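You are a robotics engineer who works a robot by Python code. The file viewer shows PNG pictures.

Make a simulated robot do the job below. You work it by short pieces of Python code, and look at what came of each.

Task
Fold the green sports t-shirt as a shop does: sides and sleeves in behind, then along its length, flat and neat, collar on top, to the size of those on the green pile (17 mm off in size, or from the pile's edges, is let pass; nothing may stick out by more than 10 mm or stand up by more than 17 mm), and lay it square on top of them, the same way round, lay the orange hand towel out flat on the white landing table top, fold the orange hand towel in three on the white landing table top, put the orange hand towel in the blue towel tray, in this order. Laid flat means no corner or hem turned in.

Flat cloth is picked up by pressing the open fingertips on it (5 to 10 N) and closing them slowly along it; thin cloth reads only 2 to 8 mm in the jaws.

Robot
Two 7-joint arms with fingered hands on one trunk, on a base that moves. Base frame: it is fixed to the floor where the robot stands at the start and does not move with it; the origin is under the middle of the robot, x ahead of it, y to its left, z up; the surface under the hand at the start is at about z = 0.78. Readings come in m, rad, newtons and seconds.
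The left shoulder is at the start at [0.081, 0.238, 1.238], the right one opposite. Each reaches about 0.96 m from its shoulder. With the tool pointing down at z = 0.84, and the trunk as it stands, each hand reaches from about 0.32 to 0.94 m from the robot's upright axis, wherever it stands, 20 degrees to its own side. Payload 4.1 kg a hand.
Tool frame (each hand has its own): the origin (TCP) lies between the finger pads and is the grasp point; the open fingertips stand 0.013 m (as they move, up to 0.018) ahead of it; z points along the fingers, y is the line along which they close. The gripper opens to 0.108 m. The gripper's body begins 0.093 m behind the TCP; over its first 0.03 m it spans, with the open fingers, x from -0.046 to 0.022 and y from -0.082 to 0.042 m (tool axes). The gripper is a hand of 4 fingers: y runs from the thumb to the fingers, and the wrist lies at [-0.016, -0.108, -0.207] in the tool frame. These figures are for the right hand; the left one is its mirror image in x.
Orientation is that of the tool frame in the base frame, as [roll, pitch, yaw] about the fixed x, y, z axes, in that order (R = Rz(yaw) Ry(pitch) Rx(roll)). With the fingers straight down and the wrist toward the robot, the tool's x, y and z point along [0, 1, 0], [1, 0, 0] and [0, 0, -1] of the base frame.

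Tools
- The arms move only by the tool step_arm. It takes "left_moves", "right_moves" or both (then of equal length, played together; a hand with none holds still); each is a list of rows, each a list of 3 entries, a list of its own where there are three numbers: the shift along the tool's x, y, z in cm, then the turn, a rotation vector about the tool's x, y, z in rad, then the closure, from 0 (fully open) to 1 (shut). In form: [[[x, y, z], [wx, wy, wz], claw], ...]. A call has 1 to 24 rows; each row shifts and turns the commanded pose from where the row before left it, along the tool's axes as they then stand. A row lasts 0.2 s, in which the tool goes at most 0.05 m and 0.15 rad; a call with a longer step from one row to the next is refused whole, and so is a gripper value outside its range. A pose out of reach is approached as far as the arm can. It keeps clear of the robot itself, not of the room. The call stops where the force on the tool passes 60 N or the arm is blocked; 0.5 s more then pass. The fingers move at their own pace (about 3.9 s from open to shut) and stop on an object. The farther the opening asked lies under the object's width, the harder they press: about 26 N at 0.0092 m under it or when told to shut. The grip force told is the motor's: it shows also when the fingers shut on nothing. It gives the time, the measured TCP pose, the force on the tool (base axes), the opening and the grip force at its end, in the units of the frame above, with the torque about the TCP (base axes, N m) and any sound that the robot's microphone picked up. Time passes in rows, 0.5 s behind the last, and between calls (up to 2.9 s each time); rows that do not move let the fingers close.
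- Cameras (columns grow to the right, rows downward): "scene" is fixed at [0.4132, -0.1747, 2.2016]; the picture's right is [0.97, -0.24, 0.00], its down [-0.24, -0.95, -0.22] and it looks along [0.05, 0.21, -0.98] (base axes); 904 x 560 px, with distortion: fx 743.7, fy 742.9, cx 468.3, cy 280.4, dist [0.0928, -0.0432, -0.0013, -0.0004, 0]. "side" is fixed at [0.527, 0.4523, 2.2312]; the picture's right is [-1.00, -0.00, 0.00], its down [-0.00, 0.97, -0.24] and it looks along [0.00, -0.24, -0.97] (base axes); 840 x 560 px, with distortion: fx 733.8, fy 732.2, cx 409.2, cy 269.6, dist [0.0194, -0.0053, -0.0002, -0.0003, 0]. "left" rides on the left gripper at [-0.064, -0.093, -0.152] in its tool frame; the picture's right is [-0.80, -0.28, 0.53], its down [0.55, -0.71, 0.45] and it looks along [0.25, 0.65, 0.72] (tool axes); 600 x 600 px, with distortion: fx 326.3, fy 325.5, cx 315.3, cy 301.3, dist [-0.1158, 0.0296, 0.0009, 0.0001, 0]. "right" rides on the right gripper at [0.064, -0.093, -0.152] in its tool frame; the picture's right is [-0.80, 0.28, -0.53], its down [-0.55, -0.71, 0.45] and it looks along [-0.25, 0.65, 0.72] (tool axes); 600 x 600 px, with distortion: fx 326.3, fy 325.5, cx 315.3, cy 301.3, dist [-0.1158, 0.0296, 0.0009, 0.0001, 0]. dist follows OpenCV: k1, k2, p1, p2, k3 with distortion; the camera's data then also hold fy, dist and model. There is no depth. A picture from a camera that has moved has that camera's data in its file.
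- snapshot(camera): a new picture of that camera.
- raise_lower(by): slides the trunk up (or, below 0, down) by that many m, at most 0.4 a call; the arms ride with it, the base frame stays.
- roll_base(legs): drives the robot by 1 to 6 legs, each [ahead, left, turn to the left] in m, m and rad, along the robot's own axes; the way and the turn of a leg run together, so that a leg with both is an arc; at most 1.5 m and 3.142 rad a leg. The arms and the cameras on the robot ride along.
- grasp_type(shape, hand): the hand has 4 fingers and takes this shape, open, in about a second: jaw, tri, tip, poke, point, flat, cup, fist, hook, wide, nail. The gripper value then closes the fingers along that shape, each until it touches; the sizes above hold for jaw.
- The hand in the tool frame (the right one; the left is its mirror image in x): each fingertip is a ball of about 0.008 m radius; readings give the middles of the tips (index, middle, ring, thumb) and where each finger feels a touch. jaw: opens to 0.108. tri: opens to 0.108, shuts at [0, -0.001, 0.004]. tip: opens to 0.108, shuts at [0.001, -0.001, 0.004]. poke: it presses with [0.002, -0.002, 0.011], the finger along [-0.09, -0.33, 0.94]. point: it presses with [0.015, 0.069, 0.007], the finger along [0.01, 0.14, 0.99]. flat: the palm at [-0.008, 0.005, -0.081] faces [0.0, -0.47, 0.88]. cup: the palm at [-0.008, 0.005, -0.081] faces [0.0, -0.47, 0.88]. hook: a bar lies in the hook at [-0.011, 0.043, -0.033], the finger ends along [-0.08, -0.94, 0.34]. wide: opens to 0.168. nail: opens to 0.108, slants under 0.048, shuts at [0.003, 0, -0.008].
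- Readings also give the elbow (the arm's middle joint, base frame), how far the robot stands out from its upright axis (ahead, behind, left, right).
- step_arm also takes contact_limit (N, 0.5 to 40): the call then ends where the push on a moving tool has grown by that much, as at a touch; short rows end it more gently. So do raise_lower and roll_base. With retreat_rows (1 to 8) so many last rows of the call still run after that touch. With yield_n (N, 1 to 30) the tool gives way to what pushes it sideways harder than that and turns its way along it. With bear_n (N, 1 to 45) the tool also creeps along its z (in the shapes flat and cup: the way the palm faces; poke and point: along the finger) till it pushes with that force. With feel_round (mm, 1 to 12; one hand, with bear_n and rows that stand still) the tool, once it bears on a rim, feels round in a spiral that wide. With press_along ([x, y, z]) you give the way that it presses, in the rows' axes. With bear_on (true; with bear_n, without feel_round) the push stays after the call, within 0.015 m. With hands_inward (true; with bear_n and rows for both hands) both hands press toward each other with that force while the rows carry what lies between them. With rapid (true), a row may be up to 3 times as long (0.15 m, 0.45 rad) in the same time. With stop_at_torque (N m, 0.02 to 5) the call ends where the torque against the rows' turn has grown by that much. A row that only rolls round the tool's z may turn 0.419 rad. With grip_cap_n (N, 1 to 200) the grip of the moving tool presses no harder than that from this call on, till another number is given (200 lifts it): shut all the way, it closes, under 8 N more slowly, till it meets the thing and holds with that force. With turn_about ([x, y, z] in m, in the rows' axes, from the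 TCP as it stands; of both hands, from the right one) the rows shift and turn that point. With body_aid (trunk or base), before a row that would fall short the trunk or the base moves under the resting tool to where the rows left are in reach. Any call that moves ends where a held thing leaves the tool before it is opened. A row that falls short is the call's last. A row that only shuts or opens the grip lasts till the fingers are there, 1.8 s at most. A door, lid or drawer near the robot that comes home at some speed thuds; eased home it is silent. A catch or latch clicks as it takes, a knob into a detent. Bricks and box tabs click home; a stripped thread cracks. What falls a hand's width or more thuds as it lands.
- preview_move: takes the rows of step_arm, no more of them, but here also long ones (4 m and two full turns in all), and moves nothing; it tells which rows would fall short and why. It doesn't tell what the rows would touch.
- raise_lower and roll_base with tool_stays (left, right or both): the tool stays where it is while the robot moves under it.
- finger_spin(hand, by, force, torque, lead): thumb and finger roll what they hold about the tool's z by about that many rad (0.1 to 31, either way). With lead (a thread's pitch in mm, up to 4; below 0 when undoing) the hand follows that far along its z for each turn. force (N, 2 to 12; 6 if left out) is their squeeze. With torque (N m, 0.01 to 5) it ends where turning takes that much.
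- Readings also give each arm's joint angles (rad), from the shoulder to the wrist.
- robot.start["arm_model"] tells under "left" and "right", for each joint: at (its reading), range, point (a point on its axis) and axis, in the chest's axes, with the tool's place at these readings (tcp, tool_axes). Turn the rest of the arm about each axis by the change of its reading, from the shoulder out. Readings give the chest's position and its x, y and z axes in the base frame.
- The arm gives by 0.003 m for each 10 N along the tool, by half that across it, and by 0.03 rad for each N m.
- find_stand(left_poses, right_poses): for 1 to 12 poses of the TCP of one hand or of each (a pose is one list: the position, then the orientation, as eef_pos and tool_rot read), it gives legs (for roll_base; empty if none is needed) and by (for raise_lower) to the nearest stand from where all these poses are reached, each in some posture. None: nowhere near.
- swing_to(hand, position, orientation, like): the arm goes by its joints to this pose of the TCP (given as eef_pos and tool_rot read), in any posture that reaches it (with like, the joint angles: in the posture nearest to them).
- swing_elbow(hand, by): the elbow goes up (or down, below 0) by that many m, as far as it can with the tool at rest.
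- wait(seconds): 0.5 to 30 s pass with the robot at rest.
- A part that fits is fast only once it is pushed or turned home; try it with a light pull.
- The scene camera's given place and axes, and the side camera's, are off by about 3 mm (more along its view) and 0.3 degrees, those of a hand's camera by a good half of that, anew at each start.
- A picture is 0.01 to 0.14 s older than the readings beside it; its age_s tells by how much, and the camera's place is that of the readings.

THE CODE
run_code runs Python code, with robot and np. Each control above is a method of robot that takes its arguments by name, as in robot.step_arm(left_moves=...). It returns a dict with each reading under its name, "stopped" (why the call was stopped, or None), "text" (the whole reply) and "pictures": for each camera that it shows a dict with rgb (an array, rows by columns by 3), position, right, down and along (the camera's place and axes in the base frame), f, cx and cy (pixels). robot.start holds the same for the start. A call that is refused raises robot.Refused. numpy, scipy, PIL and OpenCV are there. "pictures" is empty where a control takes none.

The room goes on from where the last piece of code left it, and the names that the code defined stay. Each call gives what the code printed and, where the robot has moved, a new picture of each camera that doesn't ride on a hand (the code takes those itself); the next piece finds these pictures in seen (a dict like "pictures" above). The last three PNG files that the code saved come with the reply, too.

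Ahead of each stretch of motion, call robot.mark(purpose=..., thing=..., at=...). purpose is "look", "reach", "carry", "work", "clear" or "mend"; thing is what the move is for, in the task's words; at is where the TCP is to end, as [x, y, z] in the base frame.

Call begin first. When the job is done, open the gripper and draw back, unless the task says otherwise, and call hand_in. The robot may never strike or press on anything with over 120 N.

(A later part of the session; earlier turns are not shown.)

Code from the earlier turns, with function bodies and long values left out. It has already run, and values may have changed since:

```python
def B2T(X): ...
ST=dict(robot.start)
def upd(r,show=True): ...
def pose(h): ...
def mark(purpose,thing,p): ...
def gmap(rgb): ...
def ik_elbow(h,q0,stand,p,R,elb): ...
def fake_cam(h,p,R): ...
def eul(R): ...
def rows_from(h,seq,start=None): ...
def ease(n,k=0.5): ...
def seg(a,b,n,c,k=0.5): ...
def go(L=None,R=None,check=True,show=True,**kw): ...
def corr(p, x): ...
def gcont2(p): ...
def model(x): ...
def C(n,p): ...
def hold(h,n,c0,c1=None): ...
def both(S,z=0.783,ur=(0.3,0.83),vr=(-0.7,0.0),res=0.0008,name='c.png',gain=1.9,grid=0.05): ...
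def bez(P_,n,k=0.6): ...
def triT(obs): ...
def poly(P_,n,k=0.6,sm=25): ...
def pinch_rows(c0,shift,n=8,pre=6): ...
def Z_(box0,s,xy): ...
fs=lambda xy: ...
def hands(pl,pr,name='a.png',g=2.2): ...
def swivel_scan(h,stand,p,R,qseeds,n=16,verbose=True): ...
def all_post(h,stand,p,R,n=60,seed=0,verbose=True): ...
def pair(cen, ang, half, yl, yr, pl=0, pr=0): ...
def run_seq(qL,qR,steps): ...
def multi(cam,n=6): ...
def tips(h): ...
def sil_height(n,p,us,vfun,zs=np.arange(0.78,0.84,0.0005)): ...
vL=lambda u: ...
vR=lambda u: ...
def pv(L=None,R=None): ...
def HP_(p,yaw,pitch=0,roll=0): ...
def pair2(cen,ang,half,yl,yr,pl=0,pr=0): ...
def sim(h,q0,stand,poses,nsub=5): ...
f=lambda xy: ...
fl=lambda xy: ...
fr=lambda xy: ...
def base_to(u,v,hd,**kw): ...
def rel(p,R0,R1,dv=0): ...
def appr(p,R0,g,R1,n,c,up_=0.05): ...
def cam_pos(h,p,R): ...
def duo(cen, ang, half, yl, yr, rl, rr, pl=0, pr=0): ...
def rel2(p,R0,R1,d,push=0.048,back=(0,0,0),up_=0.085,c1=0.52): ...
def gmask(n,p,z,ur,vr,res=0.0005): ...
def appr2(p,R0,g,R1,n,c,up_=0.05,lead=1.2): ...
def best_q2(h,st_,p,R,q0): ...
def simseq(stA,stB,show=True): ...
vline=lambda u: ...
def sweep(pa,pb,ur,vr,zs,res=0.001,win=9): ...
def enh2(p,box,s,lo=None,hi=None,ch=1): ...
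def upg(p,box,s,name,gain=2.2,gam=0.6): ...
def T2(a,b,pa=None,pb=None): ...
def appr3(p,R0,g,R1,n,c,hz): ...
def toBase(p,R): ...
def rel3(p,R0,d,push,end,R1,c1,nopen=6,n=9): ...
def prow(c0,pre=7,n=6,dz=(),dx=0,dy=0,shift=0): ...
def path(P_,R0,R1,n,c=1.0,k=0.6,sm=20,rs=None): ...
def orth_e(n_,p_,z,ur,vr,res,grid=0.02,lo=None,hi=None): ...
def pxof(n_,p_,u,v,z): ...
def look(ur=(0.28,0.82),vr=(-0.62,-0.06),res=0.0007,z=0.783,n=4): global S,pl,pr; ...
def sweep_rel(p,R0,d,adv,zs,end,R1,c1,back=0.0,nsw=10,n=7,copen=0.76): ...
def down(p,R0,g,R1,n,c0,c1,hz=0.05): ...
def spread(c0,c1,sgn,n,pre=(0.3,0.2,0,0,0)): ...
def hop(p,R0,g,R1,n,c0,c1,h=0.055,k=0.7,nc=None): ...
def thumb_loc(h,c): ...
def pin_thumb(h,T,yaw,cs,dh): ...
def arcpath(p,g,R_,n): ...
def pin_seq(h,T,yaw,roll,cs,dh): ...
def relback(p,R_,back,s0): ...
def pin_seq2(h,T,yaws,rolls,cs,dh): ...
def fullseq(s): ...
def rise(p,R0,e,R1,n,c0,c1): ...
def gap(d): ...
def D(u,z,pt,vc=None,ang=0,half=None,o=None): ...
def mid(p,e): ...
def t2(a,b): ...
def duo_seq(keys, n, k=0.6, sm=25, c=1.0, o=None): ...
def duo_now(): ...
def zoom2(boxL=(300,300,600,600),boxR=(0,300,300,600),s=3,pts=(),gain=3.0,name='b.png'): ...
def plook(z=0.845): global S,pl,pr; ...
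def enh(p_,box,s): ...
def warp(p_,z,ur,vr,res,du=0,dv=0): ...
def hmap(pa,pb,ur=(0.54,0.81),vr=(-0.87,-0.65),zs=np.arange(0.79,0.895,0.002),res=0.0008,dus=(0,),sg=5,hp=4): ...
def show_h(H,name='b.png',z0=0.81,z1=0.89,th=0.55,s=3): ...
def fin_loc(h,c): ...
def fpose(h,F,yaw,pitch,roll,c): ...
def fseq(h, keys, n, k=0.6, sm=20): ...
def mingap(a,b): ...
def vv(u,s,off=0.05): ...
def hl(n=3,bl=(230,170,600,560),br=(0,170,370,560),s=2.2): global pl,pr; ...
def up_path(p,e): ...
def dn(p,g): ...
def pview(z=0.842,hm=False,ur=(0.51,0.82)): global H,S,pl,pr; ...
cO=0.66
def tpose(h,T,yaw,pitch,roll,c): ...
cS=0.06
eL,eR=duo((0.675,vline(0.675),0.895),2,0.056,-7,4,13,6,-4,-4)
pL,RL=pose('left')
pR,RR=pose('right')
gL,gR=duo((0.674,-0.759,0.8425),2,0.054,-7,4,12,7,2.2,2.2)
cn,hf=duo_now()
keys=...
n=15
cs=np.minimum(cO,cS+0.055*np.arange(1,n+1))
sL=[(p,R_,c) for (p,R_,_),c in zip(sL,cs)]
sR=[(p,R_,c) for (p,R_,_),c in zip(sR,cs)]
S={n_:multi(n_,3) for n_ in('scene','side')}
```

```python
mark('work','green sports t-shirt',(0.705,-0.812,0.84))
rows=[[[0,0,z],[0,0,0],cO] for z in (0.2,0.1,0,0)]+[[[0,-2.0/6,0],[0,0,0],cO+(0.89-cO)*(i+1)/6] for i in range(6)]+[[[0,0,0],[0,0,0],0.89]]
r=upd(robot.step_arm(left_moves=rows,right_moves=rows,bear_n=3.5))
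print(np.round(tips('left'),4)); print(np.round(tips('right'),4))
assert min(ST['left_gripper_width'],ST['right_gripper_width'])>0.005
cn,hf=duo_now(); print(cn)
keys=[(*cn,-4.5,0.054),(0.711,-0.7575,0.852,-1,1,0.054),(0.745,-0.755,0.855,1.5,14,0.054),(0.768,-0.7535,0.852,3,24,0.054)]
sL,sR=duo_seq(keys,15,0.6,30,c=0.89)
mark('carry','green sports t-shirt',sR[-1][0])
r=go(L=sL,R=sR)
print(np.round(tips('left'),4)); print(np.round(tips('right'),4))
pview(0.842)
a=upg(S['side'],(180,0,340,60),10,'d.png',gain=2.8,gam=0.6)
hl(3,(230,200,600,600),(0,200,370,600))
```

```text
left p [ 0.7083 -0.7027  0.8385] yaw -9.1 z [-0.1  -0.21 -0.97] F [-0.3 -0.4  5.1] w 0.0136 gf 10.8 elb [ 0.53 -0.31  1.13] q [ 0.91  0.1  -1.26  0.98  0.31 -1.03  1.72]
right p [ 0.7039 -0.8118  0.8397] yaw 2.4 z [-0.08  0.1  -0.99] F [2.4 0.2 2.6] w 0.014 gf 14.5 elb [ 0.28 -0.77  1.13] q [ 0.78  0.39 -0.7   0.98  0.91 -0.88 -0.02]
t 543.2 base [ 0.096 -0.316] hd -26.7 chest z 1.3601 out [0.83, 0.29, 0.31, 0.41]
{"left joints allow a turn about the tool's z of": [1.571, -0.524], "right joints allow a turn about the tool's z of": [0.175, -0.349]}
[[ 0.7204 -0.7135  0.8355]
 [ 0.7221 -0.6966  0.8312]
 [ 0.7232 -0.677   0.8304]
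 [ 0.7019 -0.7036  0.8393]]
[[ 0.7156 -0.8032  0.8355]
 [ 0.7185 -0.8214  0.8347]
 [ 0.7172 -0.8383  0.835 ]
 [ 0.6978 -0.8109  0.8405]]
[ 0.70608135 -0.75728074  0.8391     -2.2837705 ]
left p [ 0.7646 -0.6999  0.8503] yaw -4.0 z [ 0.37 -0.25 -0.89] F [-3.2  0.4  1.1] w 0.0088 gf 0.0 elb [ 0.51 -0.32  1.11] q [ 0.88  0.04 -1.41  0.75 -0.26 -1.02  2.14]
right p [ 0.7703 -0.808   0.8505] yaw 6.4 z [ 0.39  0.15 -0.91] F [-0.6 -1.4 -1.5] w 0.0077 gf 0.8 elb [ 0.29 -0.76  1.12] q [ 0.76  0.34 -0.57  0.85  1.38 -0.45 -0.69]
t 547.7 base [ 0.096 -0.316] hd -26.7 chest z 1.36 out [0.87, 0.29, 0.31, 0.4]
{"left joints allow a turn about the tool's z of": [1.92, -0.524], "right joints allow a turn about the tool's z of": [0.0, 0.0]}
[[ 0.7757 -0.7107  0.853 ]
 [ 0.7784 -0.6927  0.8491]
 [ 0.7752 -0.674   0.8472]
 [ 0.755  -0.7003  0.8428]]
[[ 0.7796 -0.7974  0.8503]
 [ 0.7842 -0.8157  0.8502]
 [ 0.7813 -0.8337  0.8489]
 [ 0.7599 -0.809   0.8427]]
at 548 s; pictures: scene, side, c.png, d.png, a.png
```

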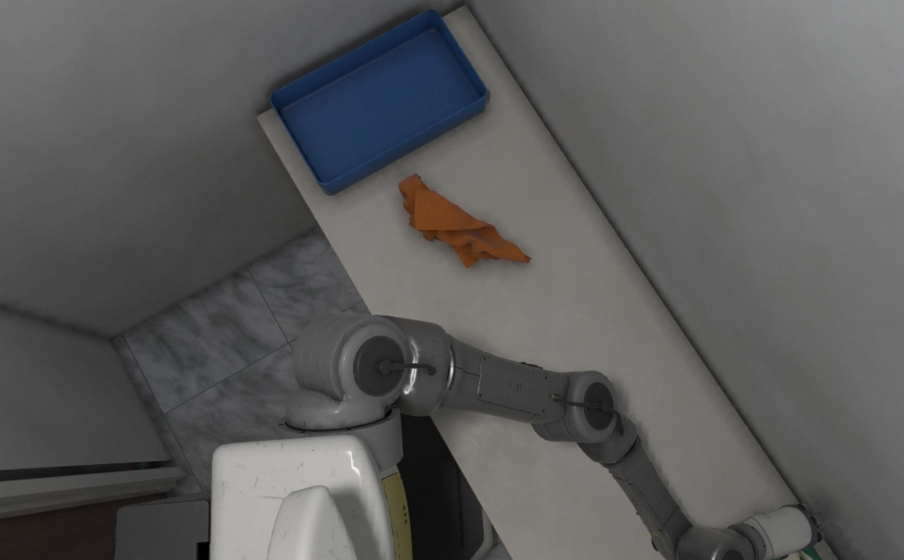

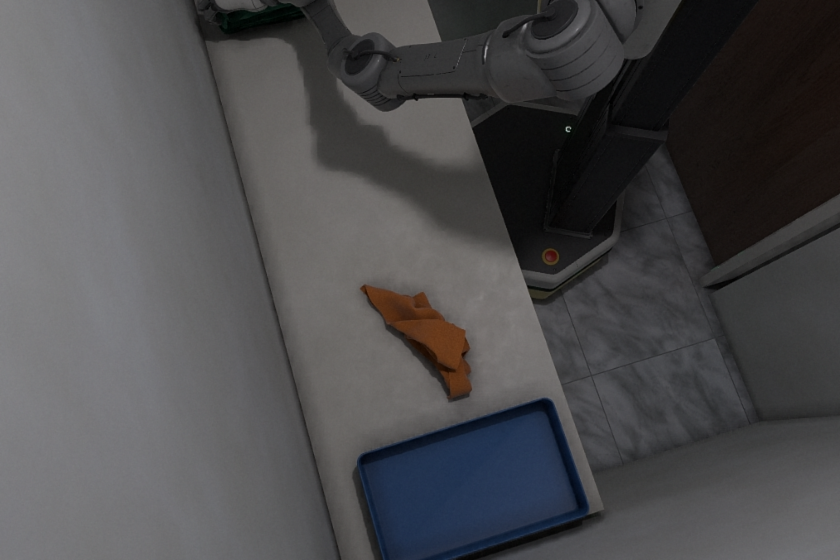

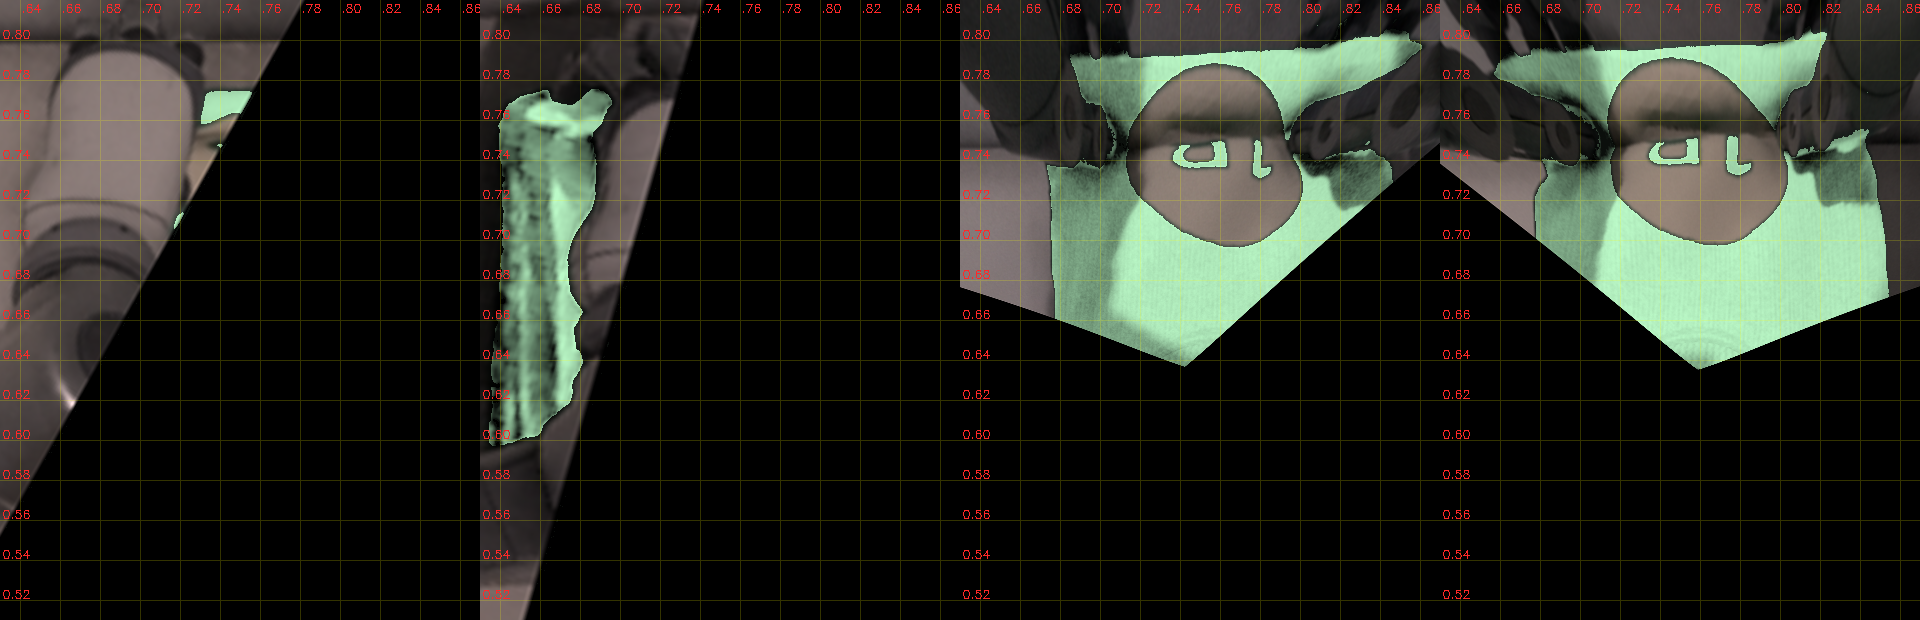

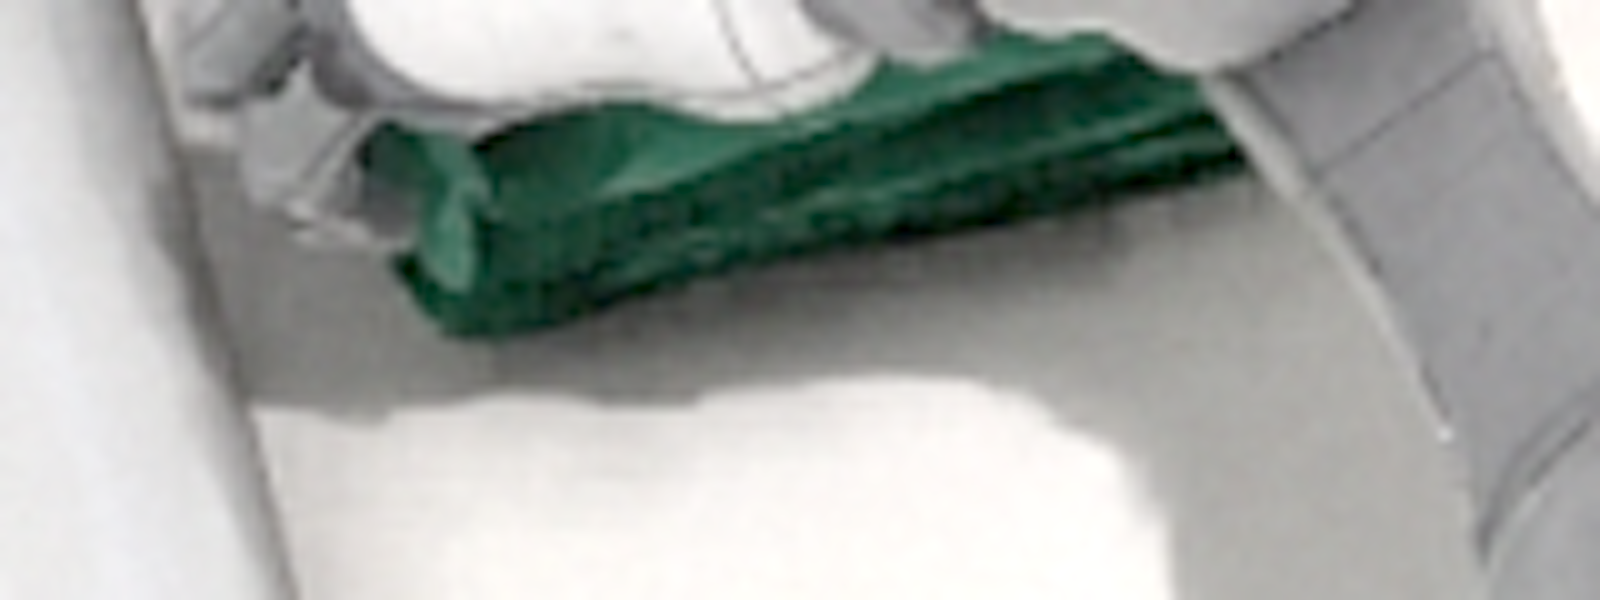

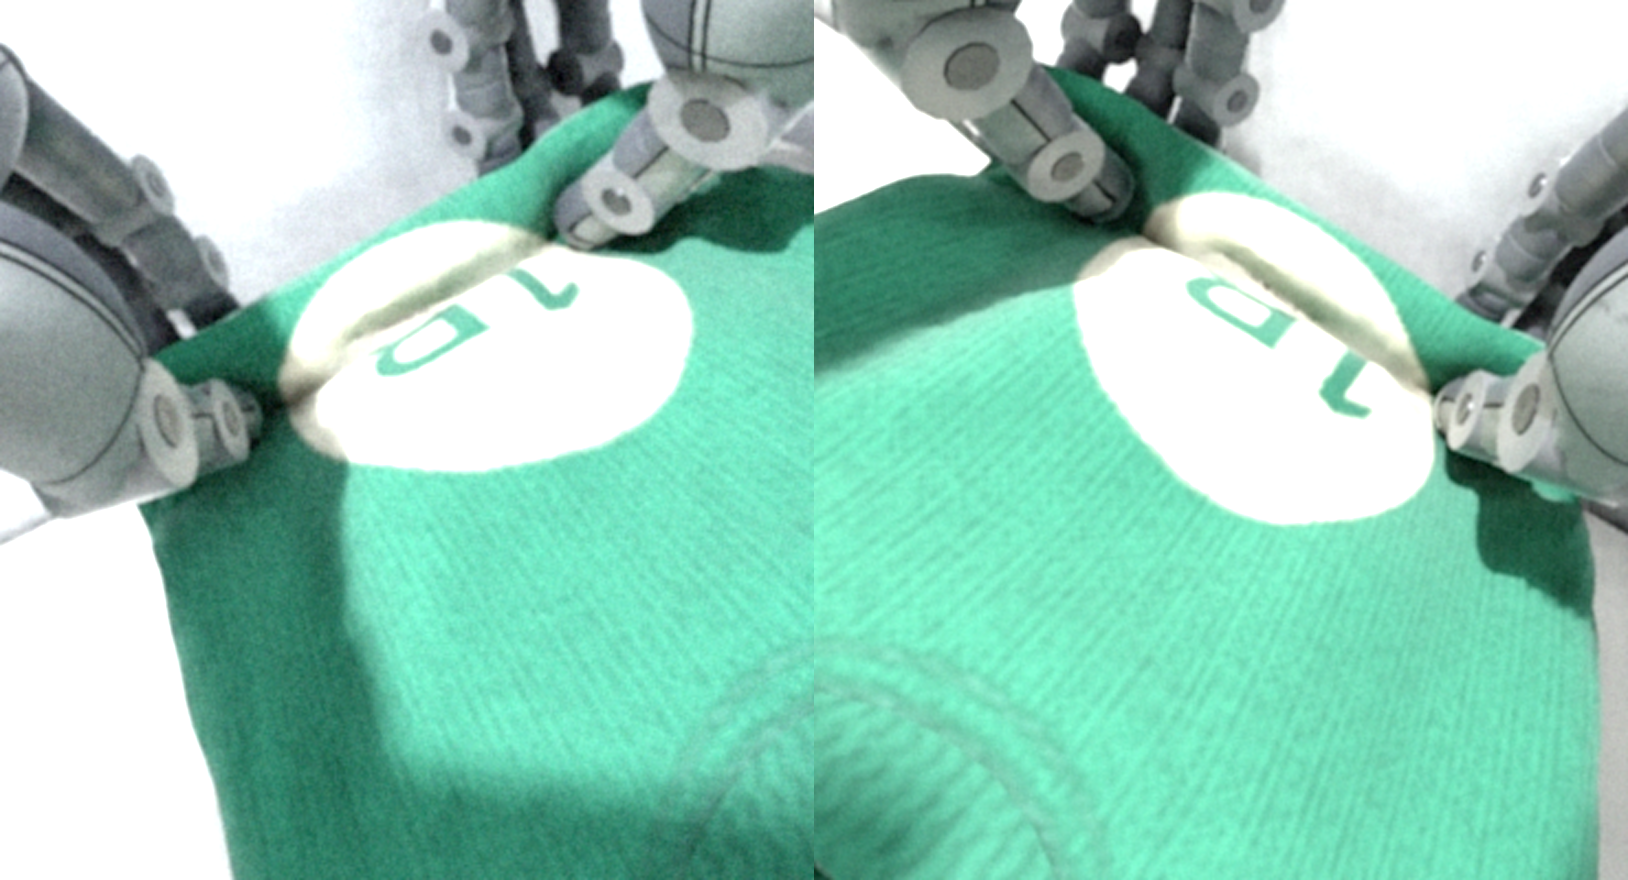

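```python
sq={}
for h,yw,rl in (('left',-4,13),('right',6.5,6)):
    p,R_=pose(h); T=p+R_@thumb_loc(h,0.89)
    sq[h]=[tpose(h,T+[du,0,dz],yw,pt,rl,c) for pt,c,dz,du in ((24,0.85,0,0),(25,0.81,0,-0.001),(27,0.77,0,-0.002),(30,0.72,0,-0.004),(32,0.68,0.001,-0.005),(33,0.66,0.003,-0.006),(33,0.66,0.009,-0.007),(32,0.66,0.020,-0.008))]
eL,eR=duo((0.665,vline(0.665),0.94),2,0.062,-9,8,13,7,-6,-6)
for h,e in (('left',eL),('right',eR)):
    p,R_,c=sq[h][-1]; sq[h]+=path([p,p+[-0.004,0,0.045],np.r_[e[0][0]+0.03,e[0][1:]],e[0]],R_,e[1],12,np.linspace(0.66,0.4,12),0.5,40)
print('gap',mingap(sq['left'],sq['right']),'max finger u',max((p+R_@fin_loc('right',c))[0] for p,R_,c in sq['right']))
mark('clear','green sports t-shirt',eR[0])
r=go(L=sq['left'],R=sq['right'])
pview(0.842,hm=True)
hl(4,(230,200,600,600),(0,200,370,600))
```

```text
gap 0.05756664937354412 max finger u 0.7985746771045791
left p [ 0.6621 -0.6955  0.9395] yaw -6.8 z [-0.12 -0.21 -0.97] F [-0.4 -0.9 -0.2] w 0.0637 gf 0.1 elb [ 0.55 -0.28  1.13] q [ 0.9   0.18 -1.13  1.4   0.32 -1.42  1.74]
right p [ 0.6661 -0.8196  0.9397] yaw 10.0 z [-0.12  0.1  -0.99] F [ 0.8 -1.5 -1.3] w 0.064 gf 0.1 elb [ 0.24 -0.84  1.16] q [ 0.79  0.62 -0.73  1.36  1.06 -1.08  0.02]
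t 552.8 base [ 0.096 -0.316] hd -26.7 chest z 1.3599 out [0.82, 0.29, 0.32, 0.49]
{"left joints allow a turn about the tool's z of": [1.396, -1.047], "right joints allow a turn about the tool's z of": [0.349, -0.873]}
at 553 s; pictures: scene, side, c.png, b.png, a.png
```

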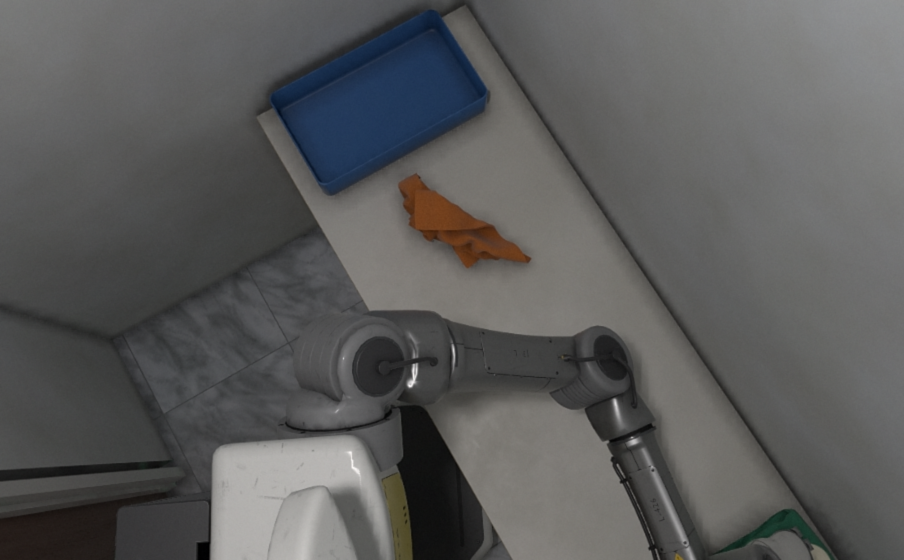

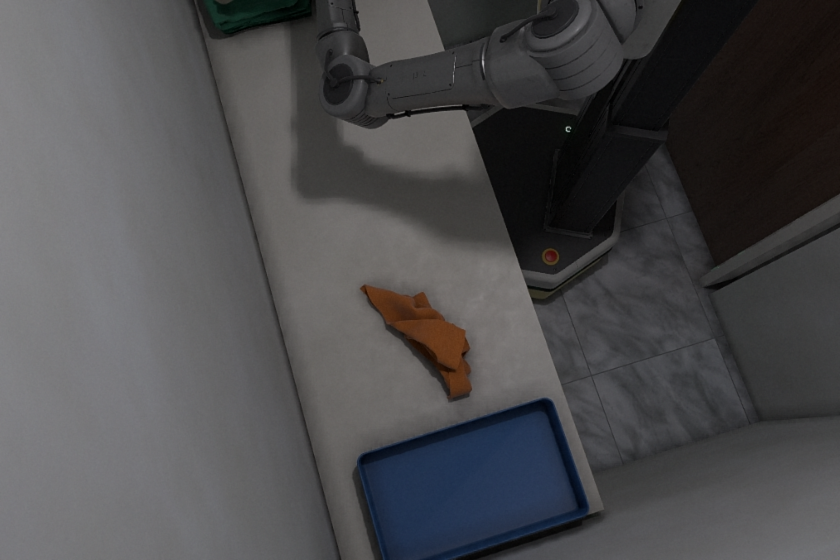

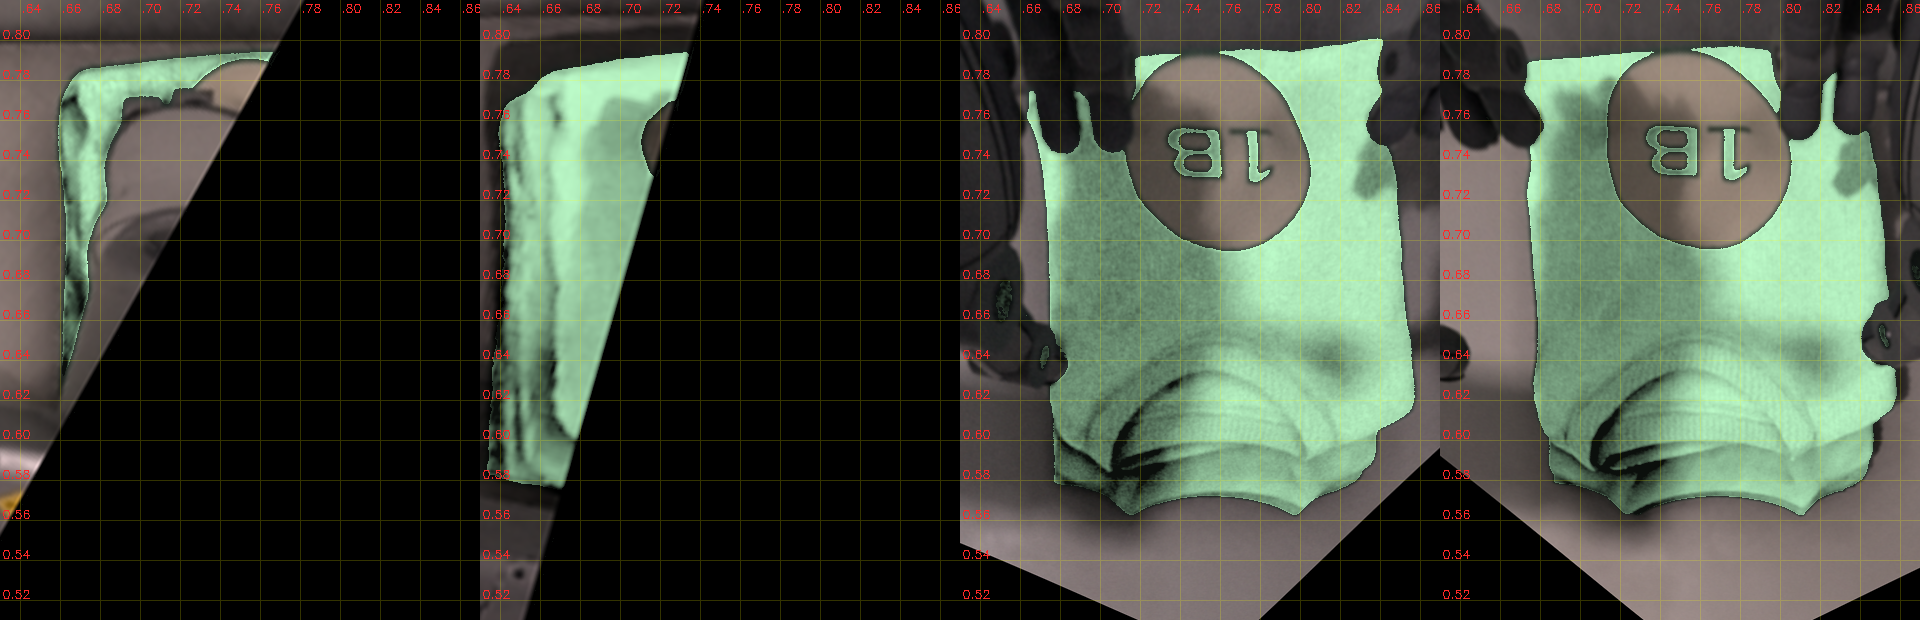

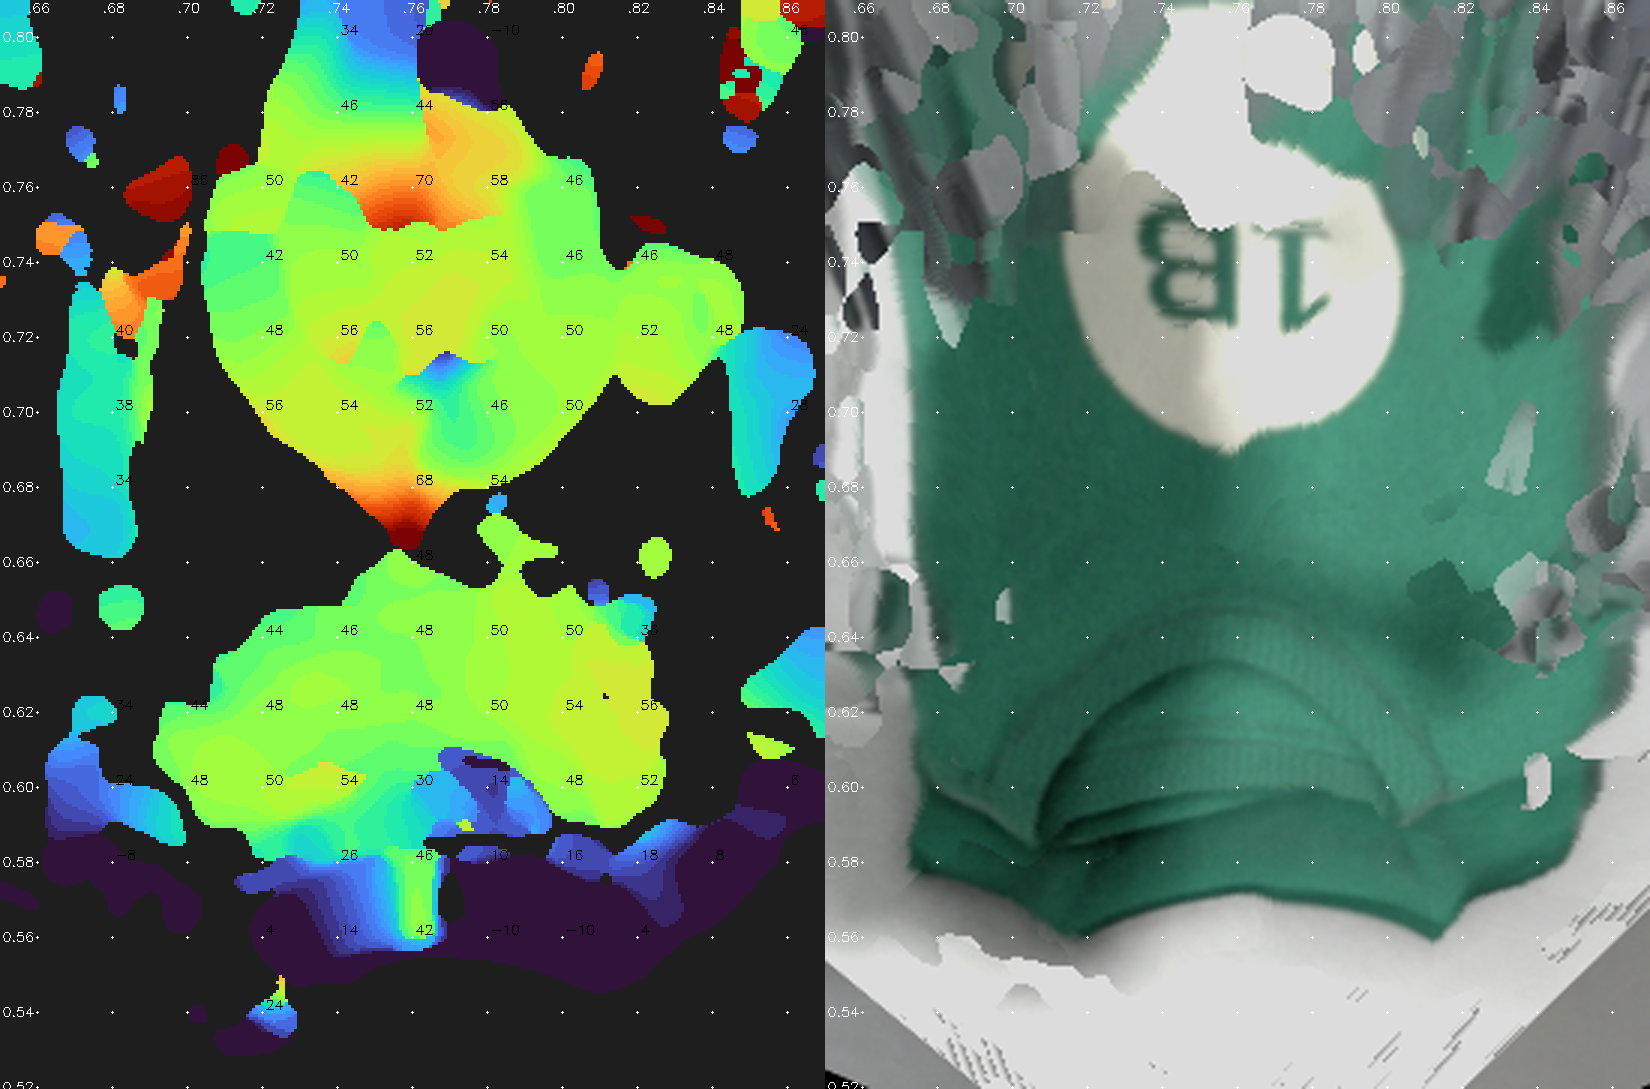

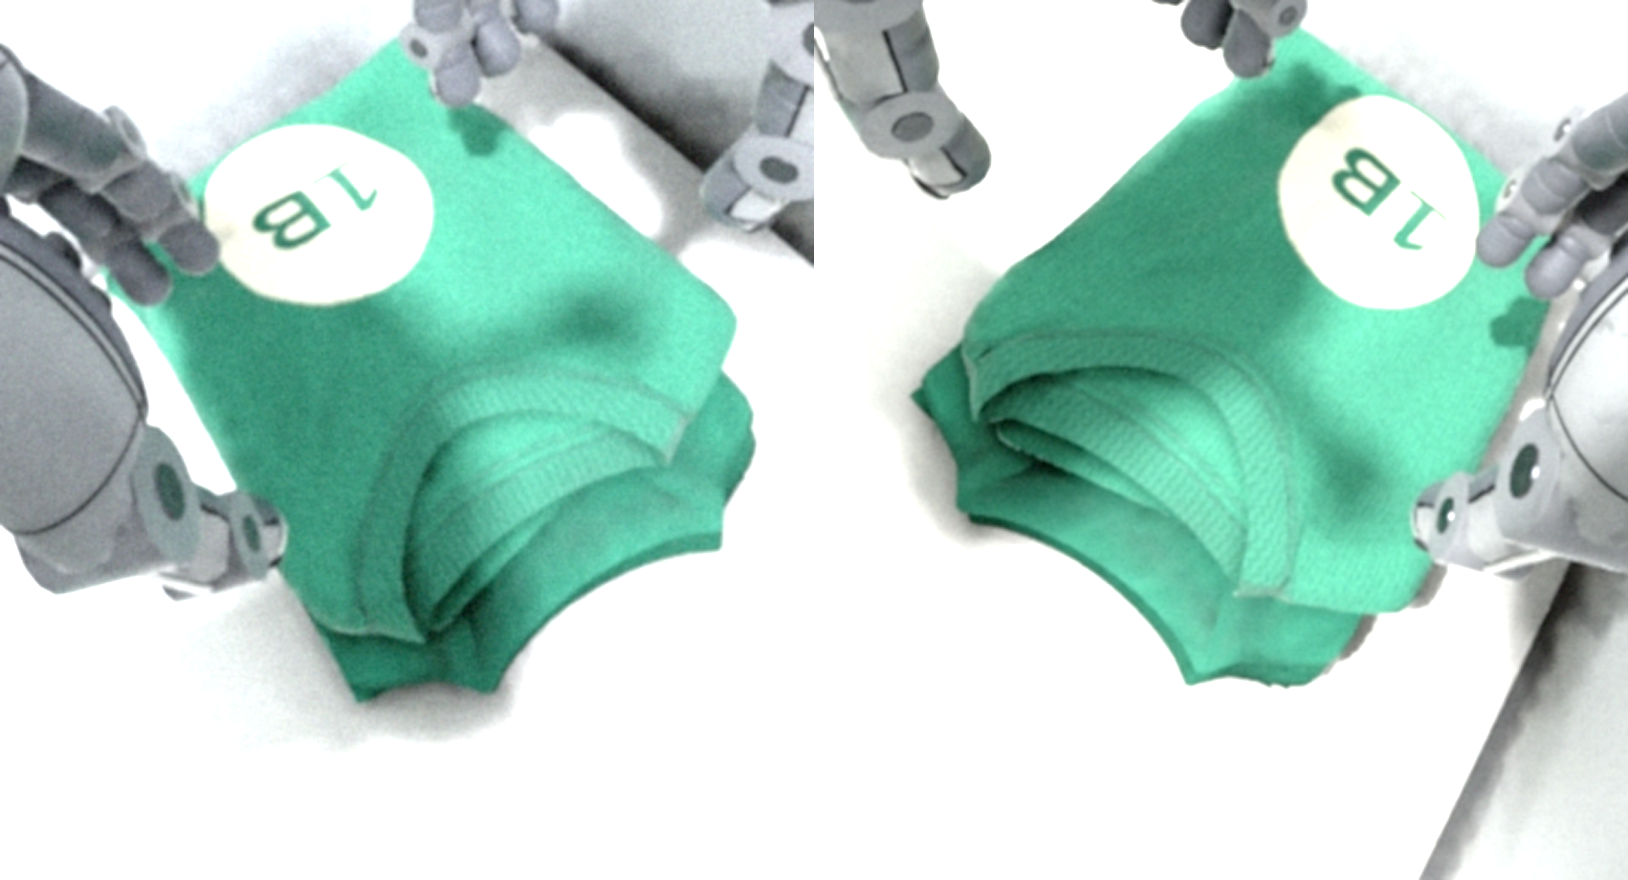

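```python
def spose(h,T,yaw,pitch,roll,c): return tpose(h,T,yaw,pitch,roll,c)
sq={}
for h,T0,T1,yw,rl,ca,cb in (('left',(0.630,-0.697,0.8375),(0.592,-0.699,0.8355),-6,12,0.26,0.04),('right',(0.636,-0.819,0.838),(0.594,-0.8205,0.836),7,7,0.26,0.04)):
    p,R_=pose(h); g=tpose(h,T0,yw,2.2,rl,ca); n=9
    s_=path([p,np.r_[g[0][:2],0.90],g[0]],R_,g[1],n,np.maximum(ca,0.4-0.04*np.arange(1,n+1)),0.7,40,rs=np.minimum(1,ease(n,0.6)*1.3))
    for e in ease(9,0.6): s_.append(tpose(h,np.array(T0)+(np.array(T1)-np.array(T0))*e,yw,2.2+0.4*e,rl,ca+(cb-ca)*e))
    p,R_,c=s_[-1]; s_+=[(p+[0,0,dz],R_,c) for dz in (0.003,0.012,0.026,0.04,0.05,0.055)]
    sq[h]=s_; print(h,'finger',np.round(g[0]+g[1]@fin_loc(h,ca),4),np.round(p+R_@fin_loc(h,cb),4))
print('gap',mingap(sq['left'],sq['right']))
mark('work','green sports t-shirt',sq['right'][17][0])
r=go(L=sq['left'],R=sq['right'])
pview(0.842,hm=True)
hl(4,(230,170,600,570),(0,170,370,570))
```

```text
left finger [ 0.7255 -0.7024  0.8386] [ 0.7108 -0.7085  0.8388]
right finger [ 0.7314 -0.8122  0.8396] [ 0.7127 -0.8091  0.8395]
gap 0.04316830440418973
left p [ 0.6504 -0.7112  0.8974] yaw -5.8 z [ 0.02 -0.22 -0.98] F [-1.7 -0.2 -0.1] w 0.1022 gf 0.1 elb [ 0.52 -0.3   1.11] q [ 0.85  0.09 -1.23  1.27  0.1  -1.35  1.84]
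right p [ 0.6523 -0.8072  0.8973] yaw 7.4 z [ 0.03  0.13 -0.99] F [-0.5 -1.6 -1.9] w 0.1053 gf 0.0 elb [ 0.2  -0.83  1.12] q [ 0.62  0.61 -0.69  1.44  0.95 -0.89  0.04]
t 558.1 base [ 0.096 -0.316] hd -26.7 chest z 1.3603 out [0.8, 0.29, 0.3, 0.5]
{"left joints allow a turn about the tool's z of": [2.443, -0.698], "right joints allow a turn about the tool's z of": [0.175, -1.047]}
at 558 s; pictures: scene, side, c.png, b.png, a.png
```

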